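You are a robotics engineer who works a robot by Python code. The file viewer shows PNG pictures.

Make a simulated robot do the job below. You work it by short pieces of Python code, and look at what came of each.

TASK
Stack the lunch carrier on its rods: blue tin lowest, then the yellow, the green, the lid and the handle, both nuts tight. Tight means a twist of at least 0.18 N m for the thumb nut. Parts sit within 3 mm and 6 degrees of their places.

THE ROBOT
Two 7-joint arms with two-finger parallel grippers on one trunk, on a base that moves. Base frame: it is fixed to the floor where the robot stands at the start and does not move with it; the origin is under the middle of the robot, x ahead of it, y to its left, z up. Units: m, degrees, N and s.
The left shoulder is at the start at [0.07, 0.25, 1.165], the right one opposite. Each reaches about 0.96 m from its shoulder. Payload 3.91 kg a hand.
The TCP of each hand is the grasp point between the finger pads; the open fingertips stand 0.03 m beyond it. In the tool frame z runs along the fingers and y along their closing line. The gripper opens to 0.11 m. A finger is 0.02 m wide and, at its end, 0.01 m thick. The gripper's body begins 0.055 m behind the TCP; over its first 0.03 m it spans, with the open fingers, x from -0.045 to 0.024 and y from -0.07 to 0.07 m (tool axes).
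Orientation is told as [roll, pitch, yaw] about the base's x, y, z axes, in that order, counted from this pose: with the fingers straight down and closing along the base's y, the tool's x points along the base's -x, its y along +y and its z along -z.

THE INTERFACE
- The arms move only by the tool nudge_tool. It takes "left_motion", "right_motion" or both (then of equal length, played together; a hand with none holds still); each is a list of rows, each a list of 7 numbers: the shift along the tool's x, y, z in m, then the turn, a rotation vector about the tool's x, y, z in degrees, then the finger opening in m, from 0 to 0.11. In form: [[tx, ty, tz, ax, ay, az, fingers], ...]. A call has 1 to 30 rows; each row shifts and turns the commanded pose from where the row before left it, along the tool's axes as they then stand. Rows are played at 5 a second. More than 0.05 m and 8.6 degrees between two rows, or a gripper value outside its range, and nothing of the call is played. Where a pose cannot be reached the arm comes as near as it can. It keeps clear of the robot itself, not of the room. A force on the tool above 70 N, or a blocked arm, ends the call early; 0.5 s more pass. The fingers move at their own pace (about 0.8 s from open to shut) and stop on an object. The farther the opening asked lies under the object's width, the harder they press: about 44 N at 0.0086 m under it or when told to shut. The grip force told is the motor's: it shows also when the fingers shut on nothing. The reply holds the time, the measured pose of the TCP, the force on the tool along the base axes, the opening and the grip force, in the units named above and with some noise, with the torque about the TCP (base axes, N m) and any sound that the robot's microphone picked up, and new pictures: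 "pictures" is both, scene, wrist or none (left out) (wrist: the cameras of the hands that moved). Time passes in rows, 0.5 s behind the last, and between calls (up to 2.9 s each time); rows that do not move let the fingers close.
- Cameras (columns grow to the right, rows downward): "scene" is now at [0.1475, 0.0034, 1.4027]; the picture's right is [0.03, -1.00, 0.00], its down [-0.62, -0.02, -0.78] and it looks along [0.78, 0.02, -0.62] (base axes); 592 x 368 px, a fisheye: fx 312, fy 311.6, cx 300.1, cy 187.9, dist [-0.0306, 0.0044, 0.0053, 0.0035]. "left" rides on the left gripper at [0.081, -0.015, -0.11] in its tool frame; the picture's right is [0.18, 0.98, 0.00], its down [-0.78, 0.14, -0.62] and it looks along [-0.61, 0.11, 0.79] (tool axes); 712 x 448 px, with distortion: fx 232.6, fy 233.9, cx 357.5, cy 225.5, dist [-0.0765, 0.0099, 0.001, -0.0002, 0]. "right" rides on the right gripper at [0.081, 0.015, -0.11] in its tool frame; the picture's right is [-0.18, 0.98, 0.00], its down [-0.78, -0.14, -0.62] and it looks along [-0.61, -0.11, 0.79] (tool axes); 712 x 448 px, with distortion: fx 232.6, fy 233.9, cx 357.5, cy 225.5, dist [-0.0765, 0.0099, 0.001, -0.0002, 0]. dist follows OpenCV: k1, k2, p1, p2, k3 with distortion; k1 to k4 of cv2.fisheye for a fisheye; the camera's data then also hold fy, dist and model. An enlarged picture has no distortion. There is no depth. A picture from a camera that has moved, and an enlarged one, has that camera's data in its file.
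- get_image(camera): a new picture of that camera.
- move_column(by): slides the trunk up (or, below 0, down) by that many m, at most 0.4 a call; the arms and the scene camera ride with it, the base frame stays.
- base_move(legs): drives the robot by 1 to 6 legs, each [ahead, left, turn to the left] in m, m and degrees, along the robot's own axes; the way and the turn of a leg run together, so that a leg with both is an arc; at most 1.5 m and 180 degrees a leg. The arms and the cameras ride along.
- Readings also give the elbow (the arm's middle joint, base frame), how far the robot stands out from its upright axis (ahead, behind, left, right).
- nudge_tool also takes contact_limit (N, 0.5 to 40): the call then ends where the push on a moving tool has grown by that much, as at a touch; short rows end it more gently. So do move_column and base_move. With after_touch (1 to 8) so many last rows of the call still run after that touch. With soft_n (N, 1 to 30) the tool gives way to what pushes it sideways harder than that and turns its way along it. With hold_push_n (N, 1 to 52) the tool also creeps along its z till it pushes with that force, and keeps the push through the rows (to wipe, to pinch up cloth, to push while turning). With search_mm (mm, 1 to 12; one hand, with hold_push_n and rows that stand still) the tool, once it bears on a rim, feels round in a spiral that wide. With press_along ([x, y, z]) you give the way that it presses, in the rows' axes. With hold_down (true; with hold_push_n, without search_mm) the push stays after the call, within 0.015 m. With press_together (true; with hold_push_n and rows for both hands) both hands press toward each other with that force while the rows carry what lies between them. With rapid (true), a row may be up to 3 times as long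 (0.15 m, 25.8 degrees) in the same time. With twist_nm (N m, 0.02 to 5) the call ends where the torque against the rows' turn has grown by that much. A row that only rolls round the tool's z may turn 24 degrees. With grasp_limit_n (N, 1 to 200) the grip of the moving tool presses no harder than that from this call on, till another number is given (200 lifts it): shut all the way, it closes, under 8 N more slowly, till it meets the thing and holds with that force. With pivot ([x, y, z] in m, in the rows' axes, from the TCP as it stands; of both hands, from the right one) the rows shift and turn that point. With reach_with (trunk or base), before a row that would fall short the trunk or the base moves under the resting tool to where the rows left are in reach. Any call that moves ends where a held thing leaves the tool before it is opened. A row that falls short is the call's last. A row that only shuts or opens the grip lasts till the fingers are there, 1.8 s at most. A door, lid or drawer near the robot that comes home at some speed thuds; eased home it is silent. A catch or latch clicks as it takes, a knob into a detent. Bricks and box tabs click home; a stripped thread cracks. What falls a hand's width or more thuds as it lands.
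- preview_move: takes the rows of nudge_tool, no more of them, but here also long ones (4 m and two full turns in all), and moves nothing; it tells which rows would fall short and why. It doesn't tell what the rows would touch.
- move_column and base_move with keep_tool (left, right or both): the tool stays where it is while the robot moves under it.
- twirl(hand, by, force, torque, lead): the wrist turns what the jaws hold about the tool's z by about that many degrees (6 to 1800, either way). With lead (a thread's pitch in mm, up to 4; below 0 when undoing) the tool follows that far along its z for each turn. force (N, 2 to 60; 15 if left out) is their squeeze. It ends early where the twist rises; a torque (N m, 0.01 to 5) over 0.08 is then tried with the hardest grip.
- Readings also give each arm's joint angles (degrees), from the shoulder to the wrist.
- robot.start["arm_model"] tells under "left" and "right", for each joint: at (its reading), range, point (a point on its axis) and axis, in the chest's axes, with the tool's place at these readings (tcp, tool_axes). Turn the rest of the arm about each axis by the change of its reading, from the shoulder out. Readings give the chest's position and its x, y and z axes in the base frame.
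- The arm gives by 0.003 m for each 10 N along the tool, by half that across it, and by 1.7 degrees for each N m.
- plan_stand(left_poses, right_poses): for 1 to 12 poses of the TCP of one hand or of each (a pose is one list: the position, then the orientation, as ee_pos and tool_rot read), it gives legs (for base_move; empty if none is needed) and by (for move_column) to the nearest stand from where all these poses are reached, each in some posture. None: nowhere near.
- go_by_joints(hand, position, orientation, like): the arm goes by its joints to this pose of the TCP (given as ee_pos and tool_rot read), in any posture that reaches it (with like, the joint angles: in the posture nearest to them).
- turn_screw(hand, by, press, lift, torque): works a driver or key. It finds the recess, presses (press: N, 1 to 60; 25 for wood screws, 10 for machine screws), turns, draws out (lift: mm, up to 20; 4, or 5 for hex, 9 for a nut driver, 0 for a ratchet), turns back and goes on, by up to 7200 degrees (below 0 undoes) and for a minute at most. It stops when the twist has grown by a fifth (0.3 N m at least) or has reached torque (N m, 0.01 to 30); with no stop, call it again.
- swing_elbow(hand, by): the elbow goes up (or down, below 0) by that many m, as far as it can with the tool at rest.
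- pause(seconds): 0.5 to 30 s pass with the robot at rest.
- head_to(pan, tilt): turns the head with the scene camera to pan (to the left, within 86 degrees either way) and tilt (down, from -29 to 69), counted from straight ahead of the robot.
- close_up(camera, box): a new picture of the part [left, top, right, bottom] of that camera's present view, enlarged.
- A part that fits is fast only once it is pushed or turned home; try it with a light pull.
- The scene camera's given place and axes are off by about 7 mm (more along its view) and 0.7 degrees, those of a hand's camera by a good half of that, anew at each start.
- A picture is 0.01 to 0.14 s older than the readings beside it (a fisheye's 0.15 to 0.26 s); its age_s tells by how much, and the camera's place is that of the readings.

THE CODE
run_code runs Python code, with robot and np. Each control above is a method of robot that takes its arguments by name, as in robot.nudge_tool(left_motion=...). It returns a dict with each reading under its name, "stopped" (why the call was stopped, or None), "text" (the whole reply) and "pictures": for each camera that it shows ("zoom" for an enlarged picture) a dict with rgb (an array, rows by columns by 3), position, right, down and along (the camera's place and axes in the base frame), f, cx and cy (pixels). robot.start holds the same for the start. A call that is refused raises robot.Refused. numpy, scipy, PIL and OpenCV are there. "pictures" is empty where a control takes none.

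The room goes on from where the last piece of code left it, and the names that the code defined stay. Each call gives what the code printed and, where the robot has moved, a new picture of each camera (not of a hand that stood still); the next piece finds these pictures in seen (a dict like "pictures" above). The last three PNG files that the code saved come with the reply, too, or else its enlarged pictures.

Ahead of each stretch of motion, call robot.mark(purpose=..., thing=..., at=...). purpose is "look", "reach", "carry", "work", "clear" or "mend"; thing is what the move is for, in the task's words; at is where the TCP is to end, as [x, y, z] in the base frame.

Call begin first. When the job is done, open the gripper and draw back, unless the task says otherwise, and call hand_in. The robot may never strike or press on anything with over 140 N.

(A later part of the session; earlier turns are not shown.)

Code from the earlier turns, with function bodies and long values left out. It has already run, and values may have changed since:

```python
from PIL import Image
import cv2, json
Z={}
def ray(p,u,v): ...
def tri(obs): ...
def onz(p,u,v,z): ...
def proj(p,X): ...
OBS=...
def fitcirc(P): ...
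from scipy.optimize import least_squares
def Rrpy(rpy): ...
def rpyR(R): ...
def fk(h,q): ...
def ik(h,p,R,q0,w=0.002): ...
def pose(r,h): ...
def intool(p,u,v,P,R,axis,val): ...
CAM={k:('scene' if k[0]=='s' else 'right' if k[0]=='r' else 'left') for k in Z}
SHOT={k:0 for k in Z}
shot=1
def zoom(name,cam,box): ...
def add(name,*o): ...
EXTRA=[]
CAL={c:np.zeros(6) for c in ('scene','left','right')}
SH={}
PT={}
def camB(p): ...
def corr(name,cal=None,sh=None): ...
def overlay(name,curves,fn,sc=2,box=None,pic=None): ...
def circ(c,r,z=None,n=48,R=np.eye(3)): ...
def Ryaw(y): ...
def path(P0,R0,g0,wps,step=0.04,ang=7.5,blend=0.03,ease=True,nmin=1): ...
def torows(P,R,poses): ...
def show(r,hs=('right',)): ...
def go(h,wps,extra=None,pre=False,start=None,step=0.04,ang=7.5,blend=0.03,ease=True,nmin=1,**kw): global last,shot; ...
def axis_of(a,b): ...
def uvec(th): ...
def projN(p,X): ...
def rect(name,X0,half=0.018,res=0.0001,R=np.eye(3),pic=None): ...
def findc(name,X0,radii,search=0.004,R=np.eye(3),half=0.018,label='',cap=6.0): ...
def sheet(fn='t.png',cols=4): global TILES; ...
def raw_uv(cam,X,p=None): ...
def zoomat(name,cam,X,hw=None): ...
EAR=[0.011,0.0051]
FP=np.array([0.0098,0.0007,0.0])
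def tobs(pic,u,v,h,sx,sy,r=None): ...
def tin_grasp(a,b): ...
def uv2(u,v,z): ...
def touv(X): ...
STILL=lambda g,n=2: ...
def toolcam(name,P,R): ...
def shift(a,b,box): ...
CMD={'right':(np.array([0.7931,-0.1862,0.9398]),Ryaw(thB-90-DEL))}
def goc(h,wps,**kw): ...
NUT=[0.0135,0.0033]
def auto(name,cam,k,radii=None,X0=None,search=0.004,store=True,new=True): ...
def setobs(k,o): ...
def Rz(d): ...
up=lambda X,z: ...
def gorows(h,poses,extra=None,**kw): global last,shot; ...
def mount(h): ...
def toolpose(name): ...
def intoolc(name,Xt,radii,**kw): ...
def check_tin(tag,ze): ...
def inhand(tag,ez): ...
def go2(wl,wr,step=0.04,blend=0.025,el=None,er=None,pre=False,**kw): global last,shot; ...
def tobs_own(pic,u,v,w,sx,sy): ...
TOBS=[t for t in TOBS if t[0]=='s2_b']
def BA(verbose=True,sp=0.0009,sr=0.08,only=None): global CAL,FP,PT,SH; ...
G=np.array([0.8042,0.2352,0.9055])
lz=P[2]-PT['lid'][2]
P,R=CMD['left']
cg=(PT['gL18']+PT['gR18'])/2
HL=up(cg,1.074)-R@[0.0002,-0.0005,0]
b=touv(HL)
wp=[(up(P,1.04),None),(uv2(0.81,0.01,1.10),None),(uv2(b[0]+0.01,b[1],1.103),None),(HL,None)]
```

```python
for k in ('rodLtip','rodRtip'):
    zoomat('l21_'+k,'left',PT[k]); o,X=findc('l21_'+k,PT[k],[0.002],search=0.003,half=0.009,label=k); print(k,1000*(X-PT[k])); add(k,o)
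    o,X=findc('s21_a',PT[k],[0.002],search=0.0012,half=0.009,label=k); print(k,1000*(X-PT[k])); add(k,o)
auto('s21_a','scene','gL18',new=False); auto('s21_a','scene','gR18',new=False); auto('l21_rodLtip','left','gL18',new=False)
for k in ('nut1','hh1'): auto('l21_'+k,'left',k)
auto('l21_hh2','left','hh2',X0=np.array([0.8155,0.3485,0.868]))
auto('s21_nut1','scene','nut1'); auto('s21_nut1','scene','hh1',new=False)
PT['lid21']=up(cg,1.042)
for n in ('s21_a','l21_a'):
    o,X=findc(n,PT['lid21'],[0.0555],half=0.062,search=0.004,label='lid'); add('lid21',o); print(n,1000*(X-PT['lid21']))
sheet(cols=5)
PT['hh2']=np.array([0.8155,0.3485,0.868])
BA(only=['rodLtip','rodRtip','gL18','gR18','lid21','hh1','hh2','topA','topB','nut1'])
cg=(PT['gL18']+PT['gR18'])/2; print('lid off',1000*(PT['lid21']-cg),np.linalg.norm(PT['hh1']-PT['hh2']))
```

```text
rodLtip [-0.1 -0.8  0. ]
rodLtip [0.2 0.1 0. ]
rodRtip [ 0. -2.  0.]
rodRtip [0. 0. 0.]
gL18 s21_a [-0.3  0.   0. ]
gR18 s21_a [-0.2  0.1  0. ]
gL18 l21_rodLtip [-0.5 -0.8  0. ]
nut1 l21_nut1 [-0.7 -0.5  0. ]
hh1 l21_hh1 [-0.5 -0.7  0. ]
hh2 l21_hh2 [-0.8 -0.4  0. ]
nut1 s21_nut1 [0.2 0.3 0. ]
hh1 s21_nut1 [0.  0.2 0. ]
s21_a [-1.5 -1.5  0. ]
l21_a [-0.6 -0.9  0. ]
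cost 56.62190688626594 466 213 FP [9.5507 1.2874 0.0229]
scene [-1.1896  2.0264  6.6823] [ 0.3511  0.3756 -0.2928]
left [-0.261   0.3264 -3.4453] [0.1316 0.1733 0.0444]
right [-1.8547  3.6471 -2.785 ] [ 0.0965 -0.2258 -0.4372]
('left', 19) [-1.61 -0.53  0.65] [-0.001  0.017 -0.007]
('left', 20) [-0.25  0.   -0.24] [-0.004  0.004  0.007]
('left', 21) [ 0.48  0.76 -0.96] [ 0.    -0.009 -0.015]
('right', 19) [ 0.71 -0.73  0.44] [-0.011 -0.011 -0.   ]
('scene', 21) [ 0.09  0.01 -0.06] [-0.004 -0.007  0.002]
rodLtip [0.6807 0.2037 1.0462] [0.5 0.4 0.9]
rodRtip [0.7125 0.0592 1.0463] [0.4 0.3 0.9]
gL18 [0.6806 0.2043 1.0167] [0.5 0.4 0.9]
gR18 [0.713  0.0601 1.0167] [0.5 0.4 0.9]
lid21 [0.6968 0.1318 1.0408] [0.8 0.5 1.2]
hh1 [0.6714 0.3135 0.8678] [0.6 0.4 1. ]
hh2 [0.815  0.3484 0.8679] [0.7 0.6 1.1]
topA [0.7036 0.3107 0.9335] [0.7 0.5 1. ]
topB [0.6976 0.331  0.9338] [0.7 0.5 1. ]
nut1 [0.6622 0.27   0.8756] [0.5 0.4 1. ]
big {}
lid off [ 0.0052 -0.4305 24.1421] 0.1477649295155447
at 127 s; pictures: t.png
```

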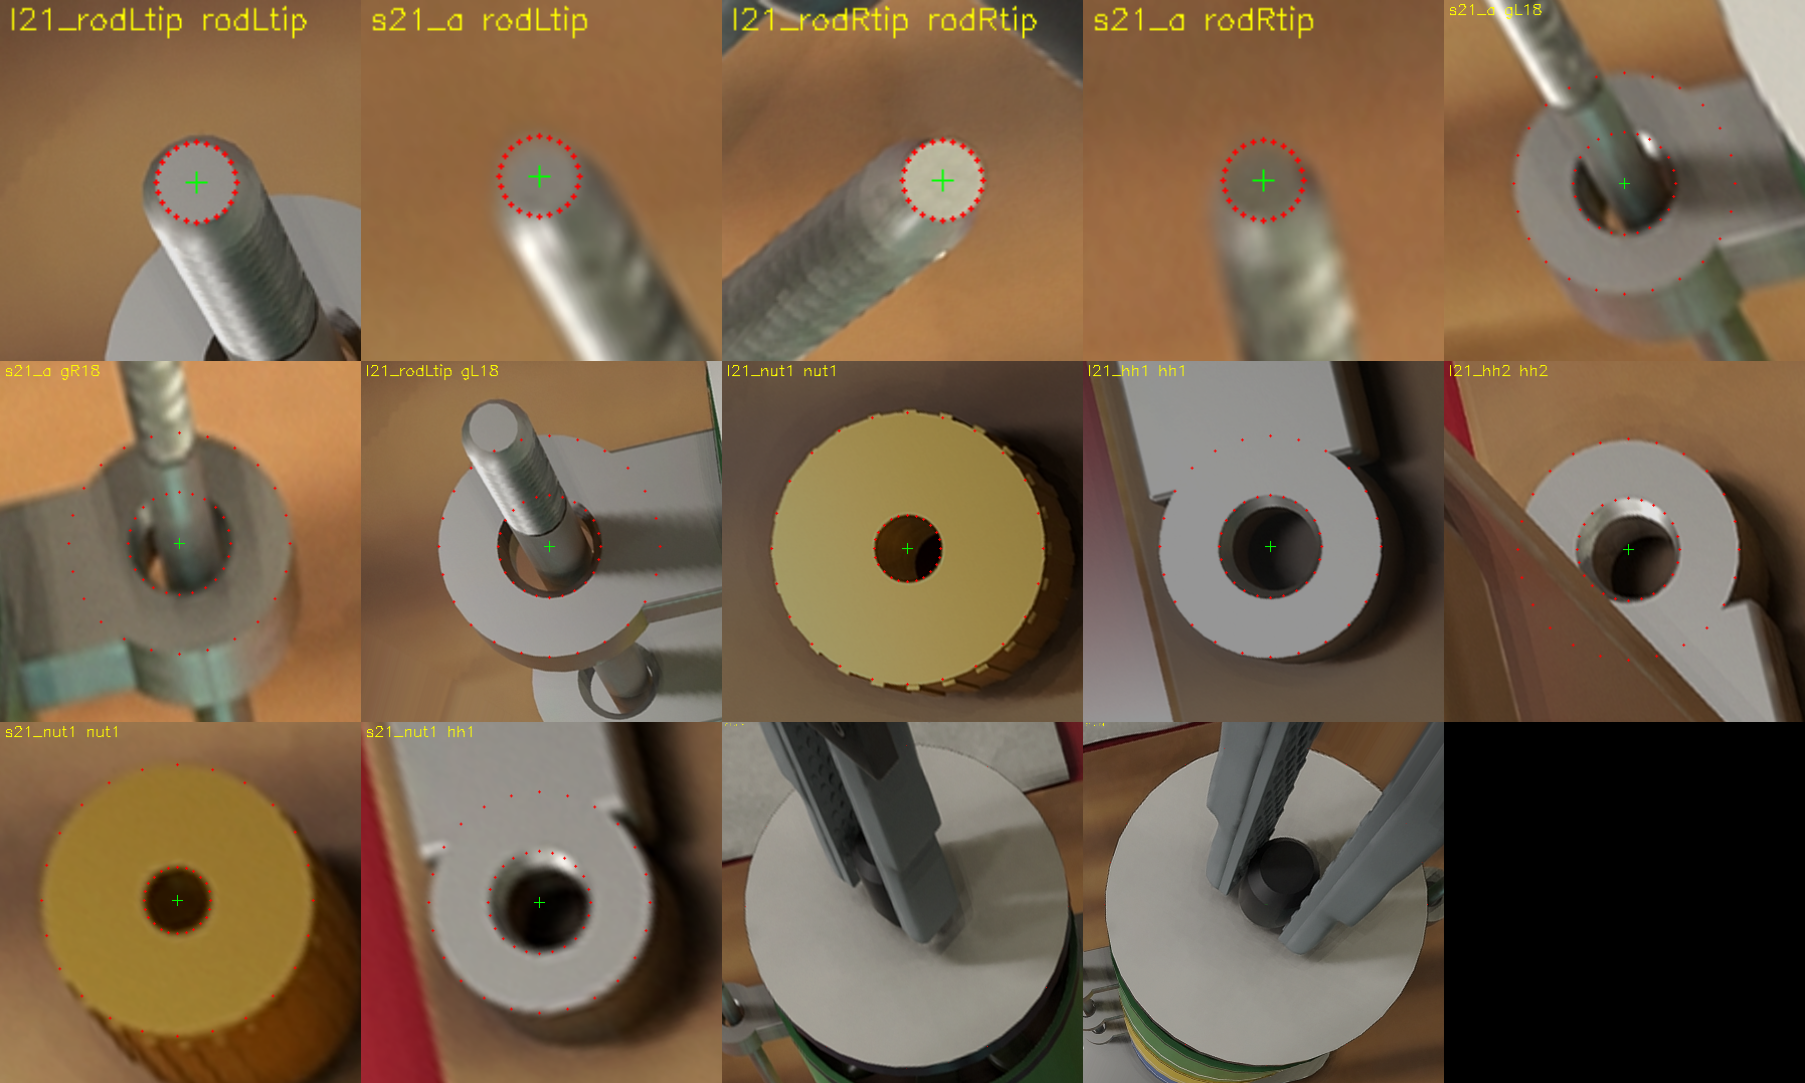

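```python
P,R=CMD['left']; TL=P+[0,0.0003,0]
goc('left',[(up(TL,1.072),None),(up(TL,1.053),None)],step=0.003,blend=0.001,contact_limit=10.0)
zoom('s22_a','scene',[232,200,318,290]); zoom('l22_a','left',[265,75,475,250]); SH[('scene',shot)]=SH[('scene',21)]
print(toolpose('l22_a')[0],toolpose('l21_a')[0])
```

```text
stopped: stopped in row 8 (left hand): the force on the tool changed by as much as was asked; the commanded pose now lies on the row's line, as far along as the tool got clock 128.7
left [0.698, 0.133, 1.0641] [0.0, 0.1, -40.1] F [0.7, -0.3, -0.3] T [0.0, 0.0, -0.01] w 0.0206 44.2 q [82.0, 25.7, -77.7, 96.1, 83.5, -99.4, 16.0] el [0.4722, 0.4242, 1.1982]
  > left joints allow a turn about the tool's z of: [180.0, -160.0]
  > stopped in row 8 (left hand): the force on the tool changed by as much as was asked; the commanded pose now lies on the row's line, as far along as the tool got
err mm [ 0.6108  0.2357 11.1   ] deg [ 0.0643  0.0765 -0.1   ]
s22_a 6.15 times (592, 592, 3) 1917.6 460.3 -74.7 [ 0.2839 -0.033   1.4832]
l22_a 2.45 times (449, 712, 3) 570.6 322.5 388.1 [0.6263 0.1735 1.1747]
[0.6978 0.133  1.0646] [0.6975 0.1323 1.0763]
at 129 s; pictures: scene, left, 208_zoom.png, 209_zoom.png
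```

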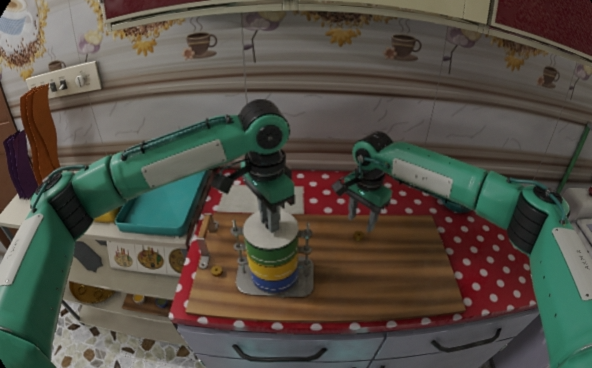

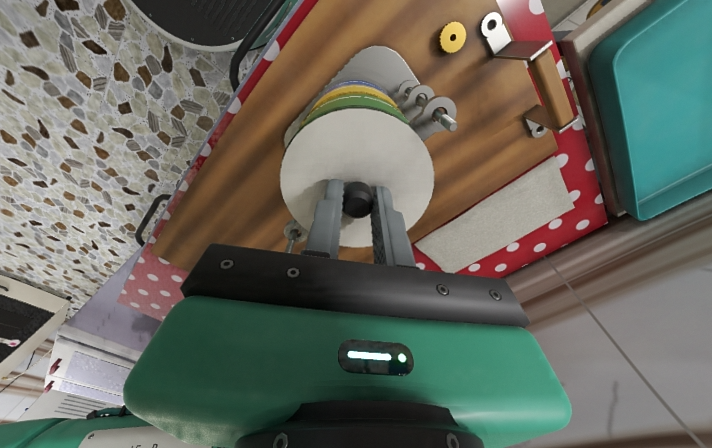

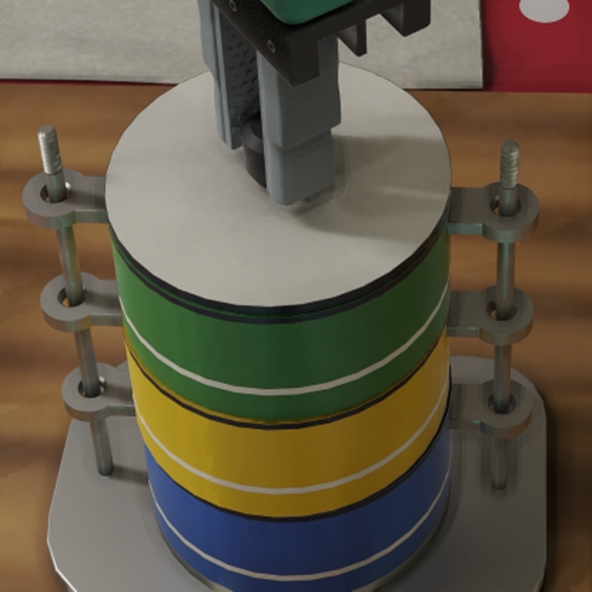

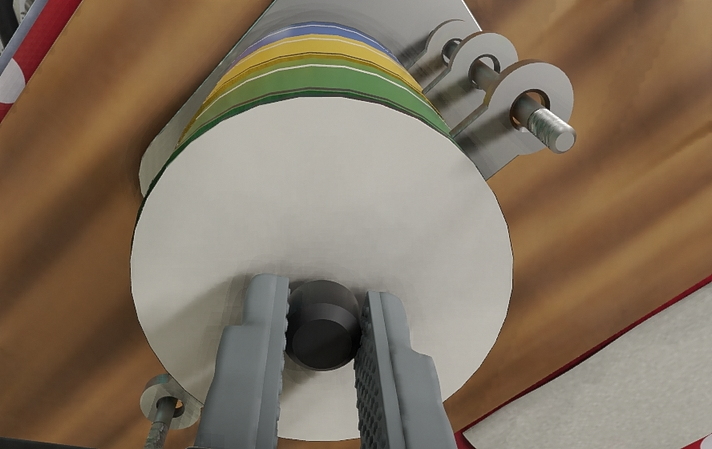

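```python
robot.mark(purpose='work',thing='lid',at=up(TL,1.06).tolist())
r=robot.nudge_tool(left_motion=STILL(0.0,4),hold_push_n=15.0); last=r; shot+=1; show(r,('left',))
zoom('s23_a','scene',[232,200,318,290]); zoom('l23_a','left',[265,75,475,250]); SH[('scene',shot)]=SH[('scene',21)]
print(toolpose('l23_a')[0])
```

```text
stopped: None clock 129.7
left [0.6979, 0.133, 1.0641] [0.0, 0.1, -40.1] F [0.2, 0.8, 14.3] T [0.03, 0.11, 0.0] w 0.0206 43.9 q [81.9, 25.6, -77.7, 95.8, 83.4, -99.4, 15.8] el [0.4748, 0.4238, 1.1974]
  > left_mean force: [-0.4, 0.83, 10.91]
  > right_mean force: [0.09, -0.15, -0.13]
  > left joints allow a turn about the tool's z of: [180.0, -160.0]
s23_a 6.15 times (592, 592, 3) 1917.6 460.3 -74.7 [ 0.2819 -0.0335  1.4837]
l23_a 2.45 times (449, 712, 3) 570.6 322.5 388.1 [0.6263 0.1734 1.1746]
[0.6978 0.1329 1.0645]
at 130 s; pictures: scene, 212_zoom.png, 213_zoom.png
```

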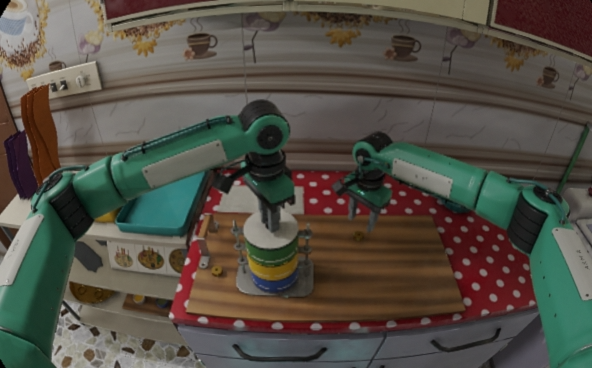

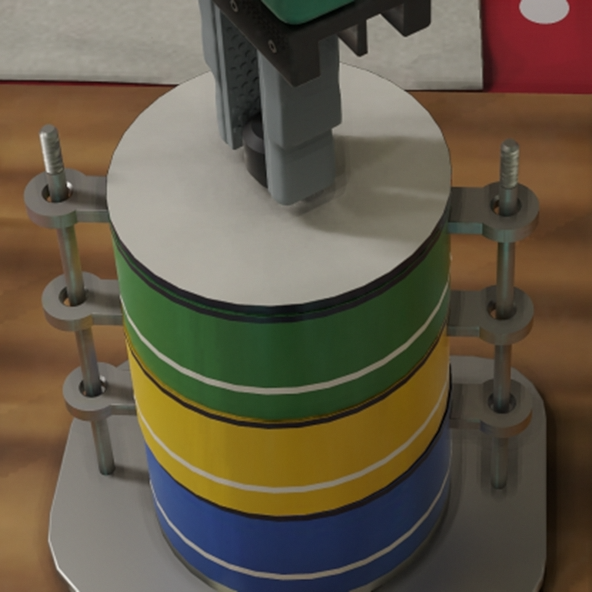

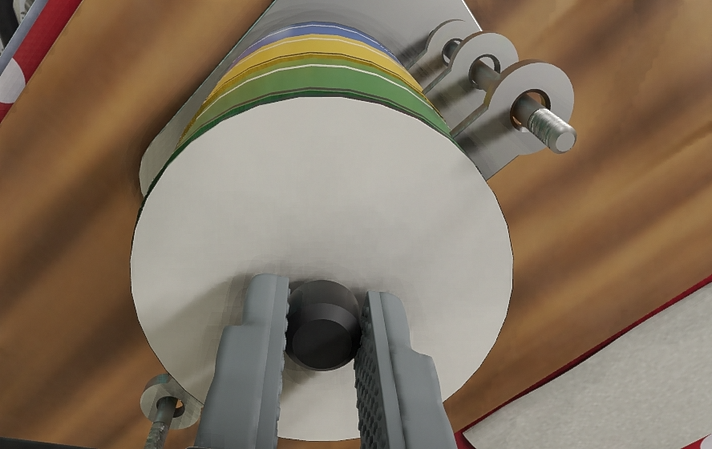

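```python
zoom('s23_b','scene',[255,232,292,262])
def crop(name,box,sc,gain=2.2,gamma=0.6):
    im=Z[name]['rgb'][box[1]:box[3],box[0]:box[2]].astype(np.float32)/255
    im=np.clip(im*gain,0,1)**gamma; return cv2.resize((im*255).astype(np.uint8),None,fx=sc,fy=sc,interpolation=cv2.INTER_CUBIC)
Image.fromarray(np.vstack([crop('s23_a',[90,200,470,340],3),crop('s21_a',[110,200,490,340],3),crop('s1_h',[212,170,592,290],3)])).save('a.png')
for n,c0,z0 in (('s23_a',cg,1.029),('s21_a',cg,1.041),('s1_h',PT['lid'],0.8726)):
    p=corr(n); d=(p['position']-c0); d[2]=0; d/=np.linalg.norm(d)
    zs=np.arange(z0+0.003,z0-0.012,-0.0005); X=np.array([up(c0+0.0555*d,z) for z in zs]); uv=projN(p,X).astype(np.float32)
    col=cv2.remap(Z[n]['rgb'],uv[None,:,0],uv[None,:,1],cv2.INTER_LINEAR)[0]
    print(n,[(round(z*1000,1),c.tolist()) for z,c in zip(zs,col)])
for n in ('s23_a','l23_a'):
    for z in (1.027,1.029,1.031):
        o,X=findc(n,up(cg,z),[0.0555],half=0.062,search=0.004); print(n,z,1000*touv(X-up(cg,z)))
TILES=[]
```

```text
s23_b 7.08 times (592, 592, 3) 2208.4 489.2 -131.9 [ 0.2819 -0.0335  1.4837]
s23_a [(np.float64(1032.0), [158, 154, 144]), (np.float64(1031.5), [158, 155, 145]), (np.float64(1031.0), [158, 154, 144]), (np.float64(1030.5), [158, 155, 144]), (np.float64(1030.0), [160, 158, 146]), (np.float64(1029.5), [138, 136, 126]), (np.float64(1029.0), [86, 83, 78]), (np.float64(1028.5), [32, 31, 30]), (np.float64(1028.0), [13, 13, 15]), (np.float64(1027.5), [15, 16, 19]), (np.float64(1027.0), [15, 16, 19]), (np.float64(1026.5), [15, 16, 18]), (np.float64(1026.0), [13, 15, 16]), (np.float64(1025.5), [12, 18, 15]), (np.float64(1025.0), [11, 21, 12]), (np.float64(1024.5), [15, 30, 16]), (np.float64(1024.0), [23, 36, 23]), (np.float64(1023.5), [20, 28, 21]), (np.float64(1023.0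), [15, 18, 17]), (np.float64(1022.5), [16, 17, 19]), (np.float64(1022.0), [16, 17, 19]), (np.float64(1021.5), [15, 19, 17]), (np.float64(1021.0), [21, 33, 22]), (np.float64(1020.5), [30, 50, 29]), (np.float64(1020.0), [33, 59, 31]), (np.float64(1019.5), [31, 61, 29]), (np.float64(1019.0), [32, 62, 30]), (np.float64(1018.5), [30, 61, 29]), (np.float64(1018.0), [32, 62, 30]), (np.float64(1017.5), [31, 61, 30])]
s21_a [(np.float64(1044.0), [157, 153, 143]), (np.float64(1043.5), [157, 153, 142]), (np.float64(1043.0), [156, 153, 141]), (np.float64(1042.5), [156, 153, 142]), (np.float64(1042.0), [157, 154, 143]), (np.float64(1041.5), [159, 156, 146]), (np.float64(1041.0), [141, 138, 129]), (np.float64(1040.5), [74, 73, 68]), (np.float64(1040.0), [19, 20, 19]), (np.float64(1039.5), [19, 21, 21]), (np.float64(1039.0), [19, 22, 23]), (np.float64(1038.5), [19, 21, 23]), (np.float64(1038.0), [19, 20, 22]), (np.float64(1037.5), [20, 21, 23]), (np.float64(1037.0), [21, 20, 22]), (np.float64(1036.5), [18, 15, 15]), (np.float64(1036.0), [16, 13, 11]), (np.float64(1035.5), [16, 12, 9]), (np.float64(1035.0), [16, 12, 9]), (np.float64(1034.5), [17, 13, 10]), (np.float64(1034.0), [16, 12, 9]), (np.float64(1033.5), [16, 11, 8]), (np.float64(1033.0), [15, 10, 7]), (np.float64(1032.5), [14, 10, 7]), (np.float64(1032.0), [15, 11, 7]), (np.float64(1031.5), [15, 10, 7]), (np.float64(1031.0), [15, 10, 7]), (np.float64(1030.5), [14, 10, 6]), (np.float64(1030.0), [15, 11, 7]), (np.float64(1029.5), [16, 12, 8])]
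s1_h [(np.float64(875.6), [175, 170, 160]), (np.float64(875.1), [174, 169, 159]), (np.float64(874.6), [175, 170, 159]), (np.float64(874.1), [175, 170, 159]), (np.float64(873.6), [176, 171, 160]), (np.float64(873.1), [178, 174, 163]), (np.float64(872.6), [180, 176, 166]), (np.float64(872.1), [162, 158, 148]), (np.float64(871.6), [115, 110, 101]), (np.float64(871.1), [63, 58, 51]), (np.float64(870.6), [27, 21, 16]), (np.float64(870.1), [21, 16, 11]), (np.float64(869.6), [22, 16, 12]), (np.float64(869.1), [22, 16, 12]), (np.float64(868.6), [22, 15, 11]), (np.float64(868.1), [22, 15, 9]), (np.float64(867.6), [25, 17, 10]), (np.float64(867.1), [29, 21, 13]), (np.float64(866.6), [33, 24, 14]), (np.float64(866.1), [35, 25, 15]), (np.float64(865.6), [37, 27, 17]), (np.float64(865.1), [38, 27, 16]), (np.float64(864.6), [38, 27, 16]), (np.float64(864.1), [39, 27, 16]), (np.float64(863.6), [42, 29, 17]), (np.float64(863.1), [45, 31, 18]), (np.float64(862.6), [49, 35, 20]), (np.float64(862.1), [55, 40, 24]), (np.float64(861.6), [61, 44, 27]), (np.float64(861.1), [65, 47, 28]), (np.float64(860.6), [72, 51, 30])]
s23_a 1.027 [1.9863 0.1572 0.    ]
s23_a 1.029 [ 0.0749 -0.1199  0.    ]
s23_a 1.031 [-2.0313 -0.3521  0.    ]
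l23_a 1.027 [0.892  0.3072 0.    ]
l23_a 1.029 [0.6222 0.4721 0.    ]
l23_a 1.031 [-0.1797  1.8888  0.    ]
at 130 s; pictures: a.png
```

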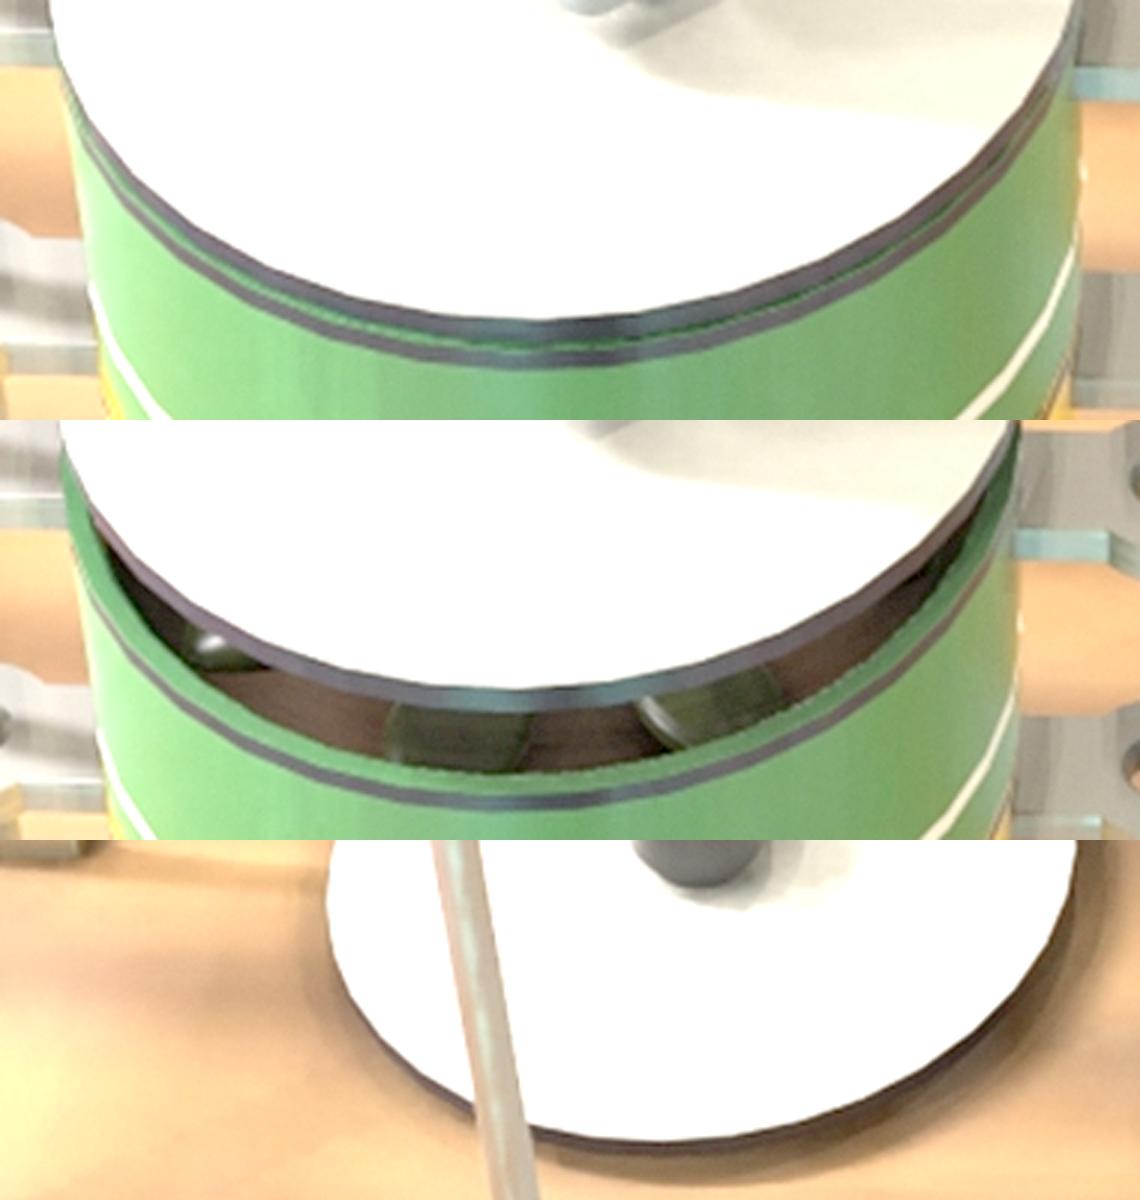

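```python
CMD['left']=(up(TL,1.0595),CMD['left'][1]); P,R=CMD['left']
robot.mark(purpose='clear',thing='lid',at=up(P,1.10).tolist())
ps=[(up(P,1.062),R,0.04),(up(P,1.064),R,0.045)]+path(up(P,1.064),R,0.045,[(up(P,1.10),None)],step=0.03)
gorows('left',ps)
cH=(PT['hh1']+PT['hh2'])/2; d=PT['hh2']-PT['hh1']; thH=np.degrees(np.arctan2(d[1],d[0])); print(cH,thH)
robot.mark(purpose='reach',thing='handle',at=up(cH,0.938).tolist())
goc('left',[(uv2(0.76,0.085,1.103),Ryaw(-10)),(up(cH,1.03),Ryaw(thH)),(up(cH,0.985),None)],step=0.035,blend=0.02,extra=STILL(0.045,1))
zoom('l25_a','left',[290,60,440,250]); zoom('s25_a','scene',[232,200,318,290]); SH[('scene',shot)]=SH[('scene',21)]
```

```text
stopped: None clock 131.2
left [0.6975, 0.1324, 1.0983] [-0.1, 0.1, -40.1] F [0.0, -0.1, 0.8] T [-0.02, 0.0, 0.04] w 0.0447 0.0 q [84.2, 25.3, -75.7, 95.9, 85.8, -102.2, 16.3] el [0.4746, 0.4225, 1.2138]
  > left joints allow a turn about the tool's z of: [180.0, -150.0]
err mm [ 0.1108 -0.3643 -1.7   ] deg [-0.0765  0.0644  0.0002]
[0.7432 0.331  0.8678] 13.659247838595157
stopped: None clock 133.6
left [0.7429, 0.3312, 0.9818] [-0.2, 0.0, 14.0] F [-0.6, -0.3, 0.2] T [-0.01, 0.0, 0.05] w 0.0447 0.0 q [74.7, 38.8, -76.5, 82.0, 77.8, -91.8, 42.4] el [0.4026, 0.4899, 1.1662]
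  > left joints allow a turn about the tool's z of: [210.0, -130.0]
err mm [-0.3001  0.228  -3.2   ] deg [-0.1942 -0.0478  0.3408]
l25_a 2.27 times (449, 712, 3) 527.3 337.5 393.1 [0.6678 0.2993 1.0927]
s25_a 6.15 times (592, 592, 3) 1917.6 460.3 -74.7 [ 0.2839 -0.0322  1.4849]
at 134 s; pictures: scene, left, 218_zoom.png, 219_zoom.png
```

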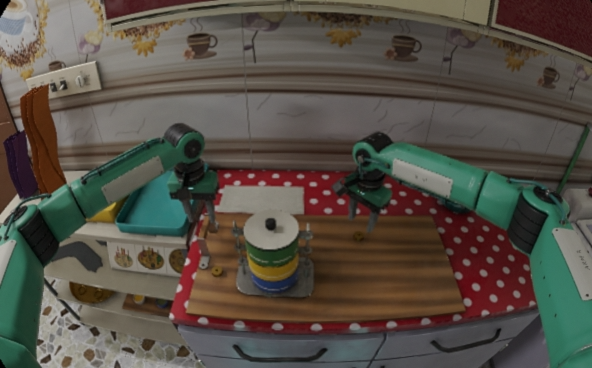

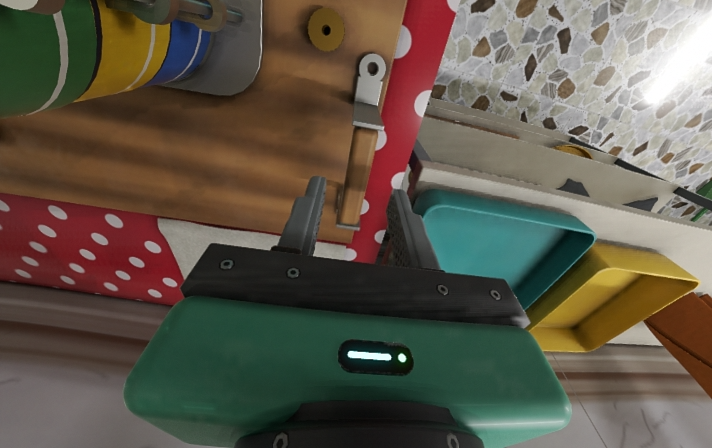

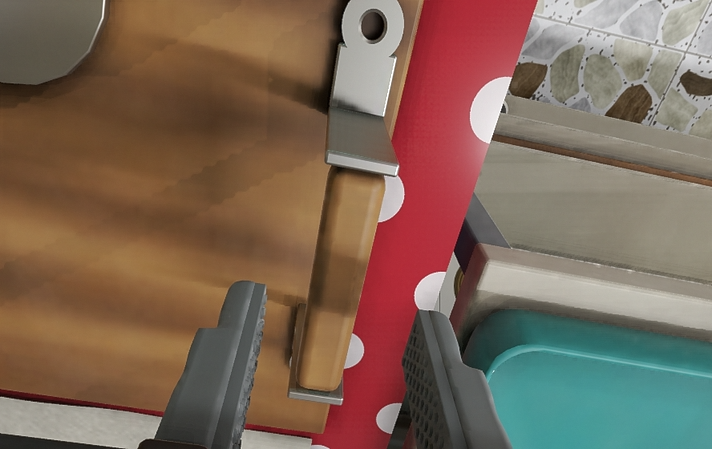

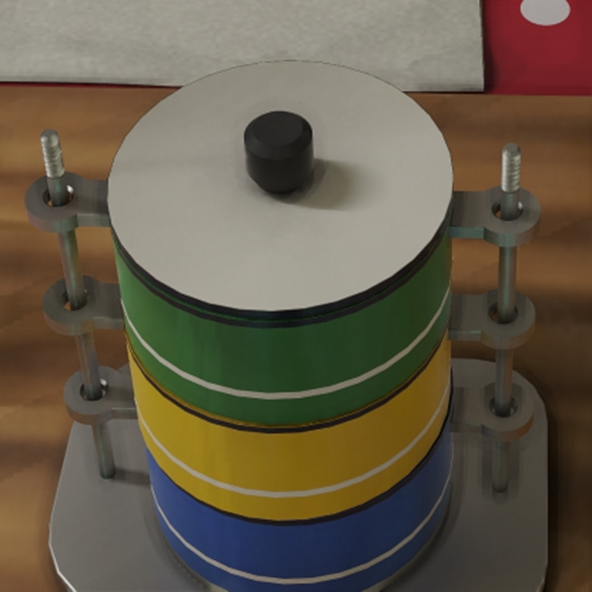

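```python
a=auto('l25_hh1','left','hh1'); b=auto('l25_nut1','left','nut1'); TILES=[]
P,R=toolpose('l25_a'); print(P,rpyR(R)); hz=P[2]-PT['hh1'][2]
print('hh1 in tool',R.T@(a-P),'top corners',[intool(corr('l25_a'),*uv,P,R,2,P[2]-0.9336) for uv in ((326,159),(398,171),(289,397),(342,404))])
CMD['left']=(up(CMD['left'][0],0.9825),CMD['left'][1])
off=(a-PT['hh1']+b-PT['nut1'])/2; true=P-off; print('true tool',true,'cmd',CMD['left'][0])
G=up(cH+0.7*(CMD['left'][0]-true),0.938); print(G)
goc('left',[(G,Ryaw(thH-0.2),0.034)],step=0.02,extra=STILL(0.0,3))
zoomat('l26_hh1','left',PT['hh1'],36); P,R=toolpose('l26_hh1'); hz=P[2]-PT['hh1'][2]; print(P,rpyR(R),hz)
H1=intoolc('l26_hh1',[0.074,0,hz],EAR); print(H1); sheet()
```

```text
hh1 l25_hh1 [0.3 0.9 0. ]
nut1 l25_nut1 [0.2 0.8 0. ]
[0.7426 0.3329 0.9824] [-0.1867  0.1747 13.8797]
hh1 in tool [ 0.0729 -0.0005  0.1149] top corners [array([ 0.0426, -0.0111,  0.0488]), array([0.0431, 0.0101, 0.0488]), array([-0.0465, -0.0108,  0.0488]), array([-0.0463,  0.0103,  0.0488])]
true tool [0.7423 0.332  0.9824] cmd [0.7432 0.331  0.9825]
[0.7438 0.3302 0.938 ]
stopped: None clock 135.6
left [0.7446, 0.3316, 0.9376] [-0.3, 0.0, 13.3] F [0.3, 1.5, 0.2] T [0.03, -0.01, 0.03] w 0.0172 43.8 q [71.2, 38.0, -77.2, 80.1, 75.4, -88.1, 41.0] el [0.4005, 0.4857, 1.1459]
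  > left_mean force: [0.19, 0.15, -0.1]
  > right_mean force: [-0.1, 0.02, -0.03]
  > left joints allow a turn about the tool's z of: [210.0, -130.0]
err mm [ 0.8023  1.3574 -0.4   ] deg [-0.2919 -0.0694 -0.1592]
[0.7436 0.3319 0.9386] [-0.3393  0.0805 13.4768] 0.07083451714423217
[ 0.0744 -0.0006  0.0708]
at 136 s; pictures: scene, left, t.png
```

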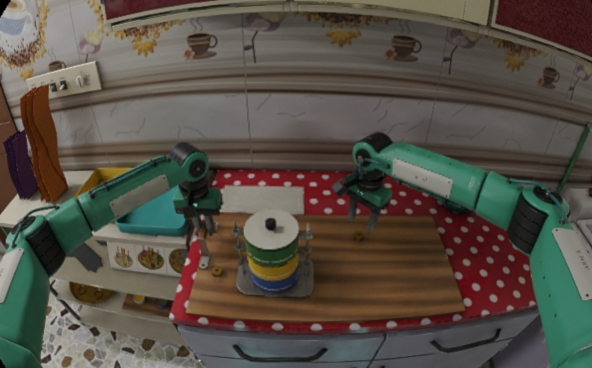

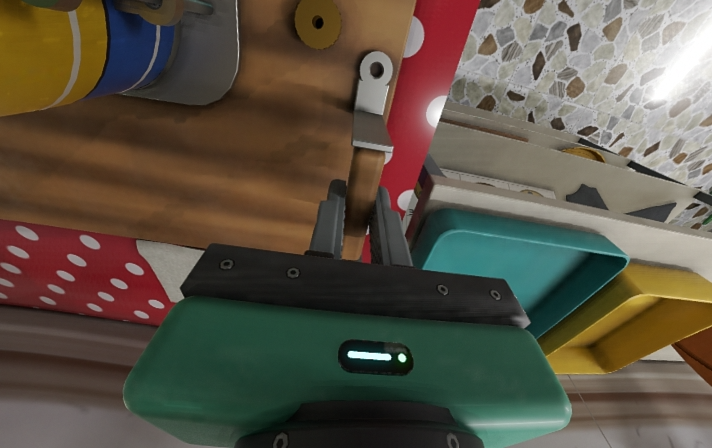

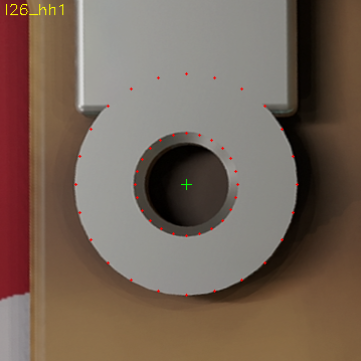

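```python
P,R=CMD['left']; cr,thr=axis_of('rodLtip','rodRtip'); RH=Ryaw(thr-90)
HH=up(cr,1.1275)-RH@[0.0004,-0.0005,0]; b=touv(HH)
wp=[(up(P,0.99),None),(up(P,1.11),Ryaw(thH-30)),(uv2(0.765,0.09,1.146),Ryaw(thH-62)),(uv2(b[0]+0.003,b[1]+0.008,1.146),RH),(HH,None)]
goc('left',wp,pre=True,step=0.035,blend=0.015)
robot.mark(purpose='carry',thing='handle',at=up(HH,1.106).tolist())
goc('left',wp,step=0.035,blend=0.015,extra=STILL(0.0,2))
zoom('s27_a','scene',[225,180,322,277]); zoomat('l27_a','left',up(PT['rodLtip'],1.055),34); SH[('scene',shot)]=SH[('scene',21)]
ze=1.0572
n='l27_a'; _,e=findc(n,up(PT['rodLtip'],ze),EAR); o,t=findc(n,PT['rodLtip'],[0.002],search=0.003,half=0.009); print('hand L',1000*touv(e-t),o,toolpose(n)[0],rpyR(toolpose(n)[1]))
for k in ('rodLtip','rodRtip'):
    _,e=findc('s27_a',up(PT[k],ze),EAR); print('scene',k,1000*touv(e-PT[k]))
for k in ('gL18','gR18'): auto('s27_a','scene',k,new=False,store=False)
sheet(cols=3); overlay('s27_a',[],'a.png',2);
```

```text
16 every row is in reach
stopped: None clock 139.3
left [0.6964, 0.1317, 1.1267] [-0.2, -0.1, -77.5] F [0.1, 0.6, -0.3] T [0.0, -0.02, -0.03] w 0.0172 43.6 q [88.3, 25.4, -77.7, 95.5, 89.5, -101.6, -20.7] el [0.4728, 0.4222, 1.2458]
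  > left_mean force: [0.11, -0.27, -0.32]
  > right_mean force: [0.12, -0.05, 0.47]
  > left joints allow a turn about the tool's z of: [150.0, -190.0]
err mm [-0.7749  0.5322 -0.8   ] deg [-0.1408  0.1737  0.0753]
s27_a 5.79 times (592, 592, 3) 1807.7 459.8 46.7 [ 0.2839 -0.0328  1.4899]
hand L [-0.2998  0.4797 10.9594] ('l27_a', 357.36921703757673, 253.33986788302832) [0.6982 0.1318 1.1274] [ -0.1795   0.055  -77.5054]
scene rodLtip [-0.2548  0.6746 10.9594]
scene rodRtip [ 0.982   0.697  10.9091]
gL18 s27_a [0.5 0.5 0. ]
gR18 s27_a [0.3 0.5 0. ]
at 139 s; pictures: scene, left, t.png, a.png
```

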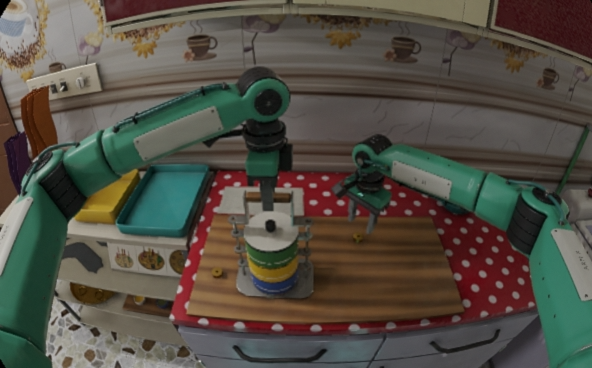

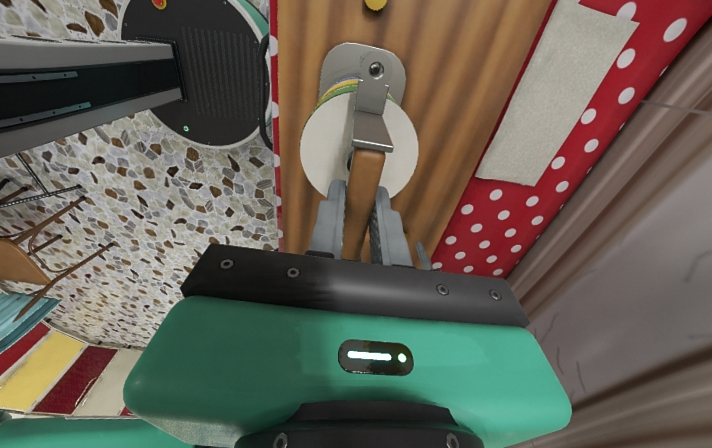

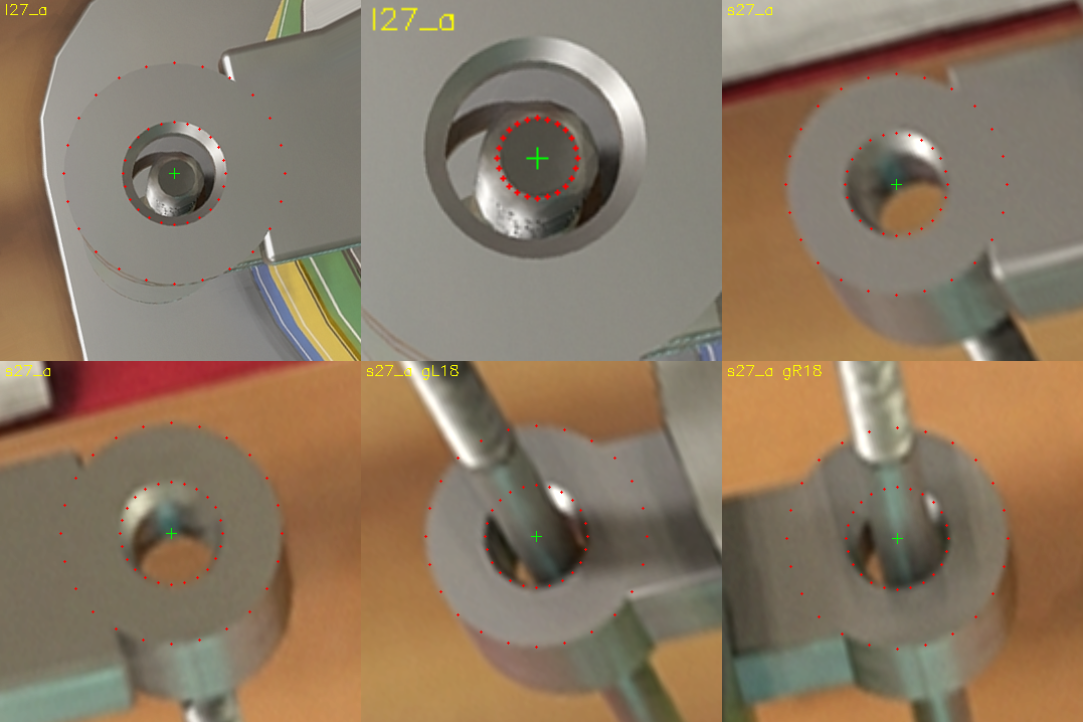

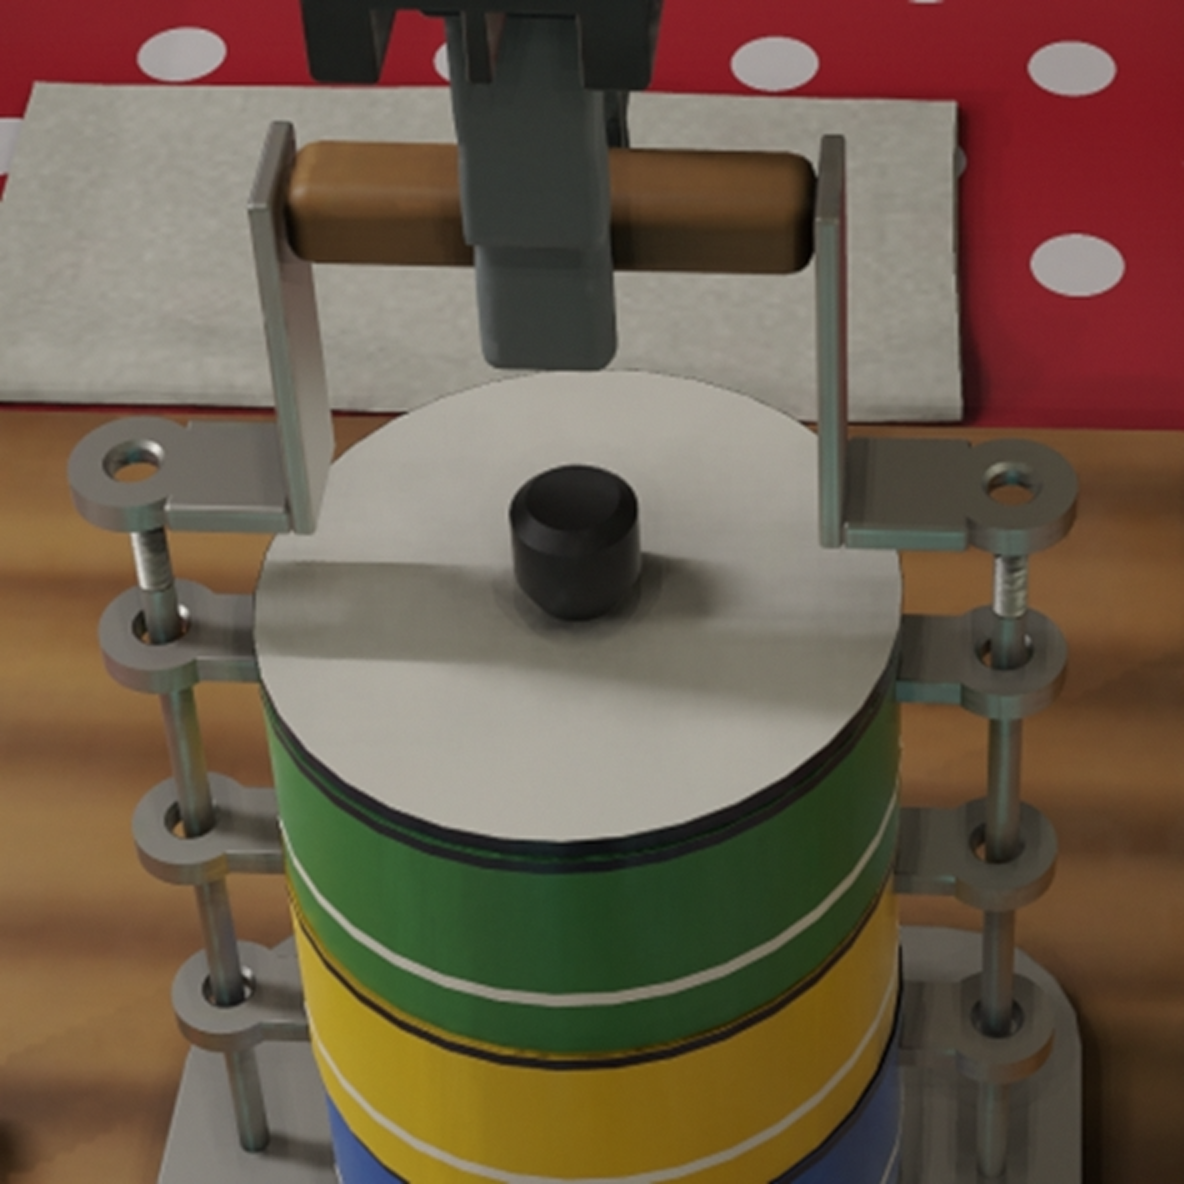

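```python
P,R=CMD['left']; TH=P+uv2(-0.0003,-0.0004,0); RH2=Rz(-0.35)@R
ps=[(up(TH,1.1265),RH2,0.0)]+path(up(TH,1.1265),RH2,0.0,[(up(TH,1.099),None)],step=0.0035)
gorows('left',ps,contact_limit=5.0)
zoom('s28_a','scene',[225,185,322,282]); zoomat('l28_a','left',up(PT['rodLtip'],1.04),34); print(toolpose('l28_a')[0])
```

```text
stopped: stopped in row 11 (left hand): the force on the tool changed by as much as was asked; the commanded pose now lies on the row's line, as far along as the tool got clock 142.1
left [0.6967, 0.1325, 1.1029] [-0.2, 0.0, -78.0] F [0.6, -0.2, 0.7] T [0.04, -0.03, -0.01] w 0.0172 43.6 q [86.3, 25.5, -78.6, 95.9, 87.5, -100.0, -21.3] el [0.4743, 0.4235, 1.2351]
  > left joints allow a turn about the tool's z of: [150.0, -190.0]
  > stopped in row 11 (left hand): the force on the tool changed by as much as was asked; the commanded pose now lies on the row's line, as far along as the tool got
err mm [-0.2726  1.7894  3.9   ] deg [-0.0417  0.1956 -0.0746]
s28_a 5.77 times (592, 592, 3) 1800.4 459.5 16.7 [ 0.2839 -0.033   1.4899]
[0.6979 0.1313 1.1037]
at 142 s; pictures: scene, left, 236_zoom.png, 238_zoom.png
```

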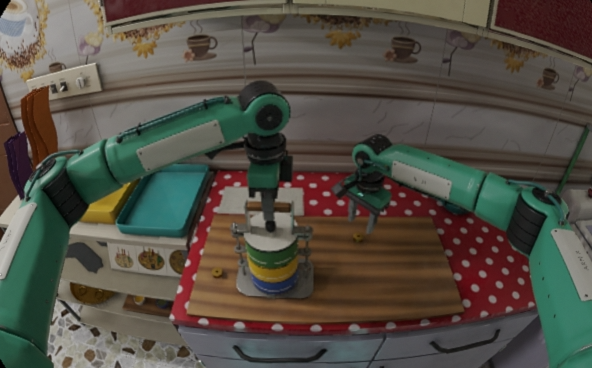

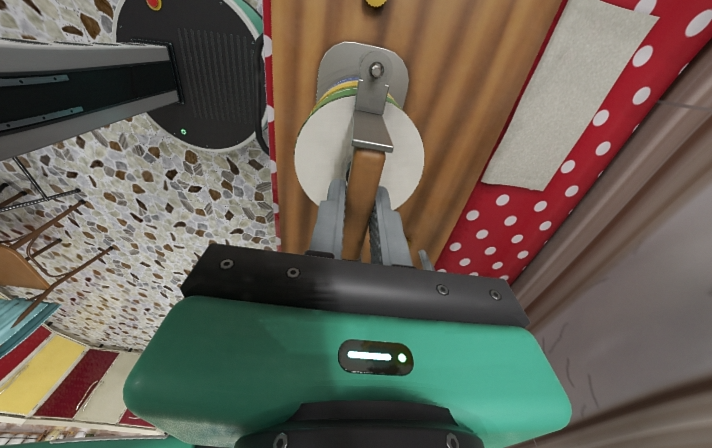

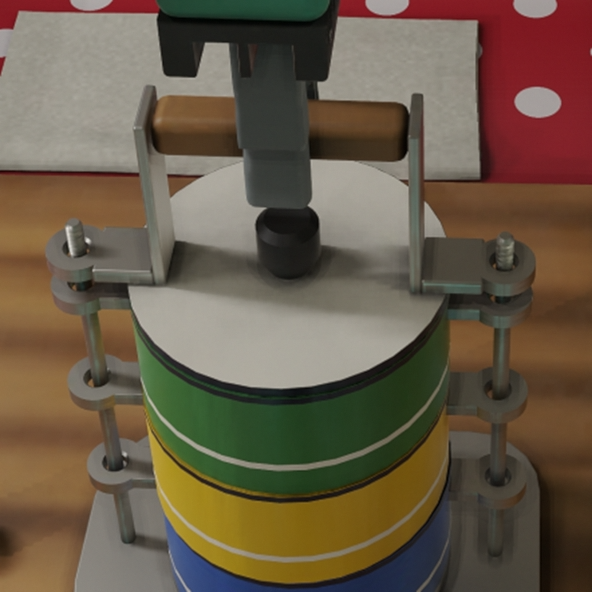

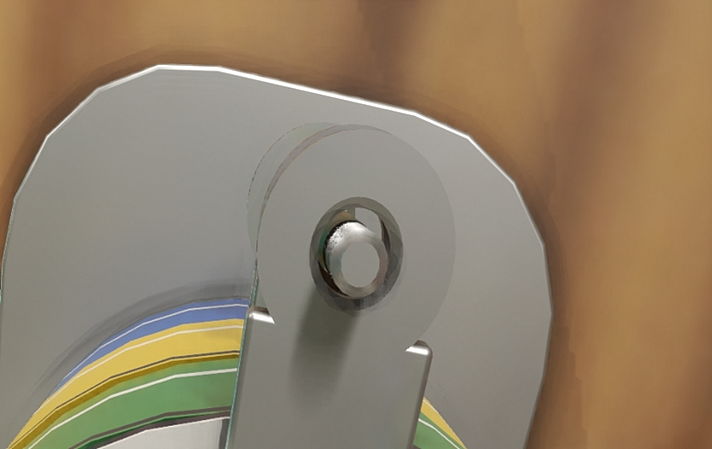

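```python
CMD['left']=(up(TH,1.1035),RH2); P,R=CMD['left']
robot.mark(purpose='clear',thing='handle',at=up(P,1.145).tolist())
ps=[(P,R,0.04)]+path(P,R,0.04,[(up(P,1.145),None,0.045)],step=0.03)
gorows('left',ps)
Pr,Rr=toolpose('r19_n'); n2=intoolc('r19_n',[0,0,Pr[2]-PT['nut2'][2]],NUT); TILES=[]; print('nut2 in tool',n2)
G2=up(CMD['right'][0]+CMD['right'][1]@[n2[0],n2[1],0],0.8945); N1=PT['nut1']; print(G2,touv(N1))
wl=[(uv2(0.706,0.10,1.145),Ryaw(thr-60)),(up(N1,1.10),Ryaw(thr-45)),(up(N1,0.945),None)]
wr=[(G2,None,0.042)]
robot.mark(purpose='reach',thing='thumb nut',at=G2.tolist())
go2(wl,wr,step=0.035,blend=0.02,el=STILL(0.045,3),er=STILL(0.0,3))
zoomat('r30_n','right',PT['nut2'],40); zoomat('l30_n','left',PT['nut1'],40); zoom('s30_a','scene',[195,160,322,287])
P,R=toolpose('r30_n'); print(P,rpyR(R)); n2=intoolc('r30_n',[0,0,P[2]-PT['nut2'][2]],NUT); print('nut2 in tool',n2)
P,R=toolpose('l30_n'); print(P,rpyR(R),CMD['left'][0]); n1=intoolc('l30_n',[0,0,P[2]-PT['nut1'][2]],NUT); print('nut1 in tool',n1)
sheet(); overlay('s30_a',[],'a.png',2); overlay('r30_n',[],'b.png',1);
```

```text
stopped: None clock 143.7
left [0.6969, 0.1327, 1.1448] [0.2, 0.1, -78.0] F [0.6, 1.0, 0.7] T [0.02, 0.02, 0.01] w 0.0442 0.1 q [91.1, 25.2, -78.5, 95.0, 91.6, -101.6, -21.1] el [0.473, 0.4207, 1.2595]
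  > left joints allow a turn about the tool's z of: [150.0, -190.0]
err mm [-0.0726  1.9894 -0.2   ] deg [ 0.1395 -0.1747 -0.0747]
nut2 in tool [-0.0005 -0.0004  0.0695]
[ 0.8722 -0.0478  0.8945] [0.706  0.1141 0.8756]
stopped: None clock 147.3
left [0.6606, 0.271, 0.9443] [-0.2, -0.1, -32.6] F [0.1, -0.1, -0.3] T [0.01, 0.02, 0.0] w 0.0442 0.1 q [73.0, 43.5, -84.4, 100.1, 76.7, -85.8, 10.8] el [0.3758, 0.5082, 1.1666]
right [0.8714, -0.0457, 0.8954] [-0.1, 0.0, -33.0] F [0.4, 0.0, -0.3] T [0.01, 0.03, -0.01] w 0.0254 43.4 q [77.3, 21.6, -93.3, 64.4, -97.5, 77.6, -90.2] el [0.6535, -0.3392, 1.1682]
  > left_mean force: [-0.22, -0.22, -0.13]
  > right_mean force: [-0.02, 0.4, 0.05]
  > left joints allow a turn about the tool's z of: [180.0, -160.0]
  > right joints allow a turn about the tool's z of: [260.0, -80.0]
left err mm [-1.6329  0.997  -0.7   ]
right err mm [-0.8499  2.0716  0.9   ]
s30_a 4.32 times (592, 592, 3) 1348.0 493.3 126.3 [ 0.2835 -0.0323  1.4924]
[ 0.8703 -0.0451  0.8968] [ -0.0757   0.1557 -32.8905]
nut2 in tool [-0.0018 -0.0003  0.0213]
[0.6621 0.2716 0.9444] [ -0.1722  -0.1323 -32.6383] [0.6622 0.27   0.945 ]
nut1 in tool [-0.001  -0.0004  0.0688]
at 147 s; pictures: scene, right, left, t.png, a.png, b.png
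```

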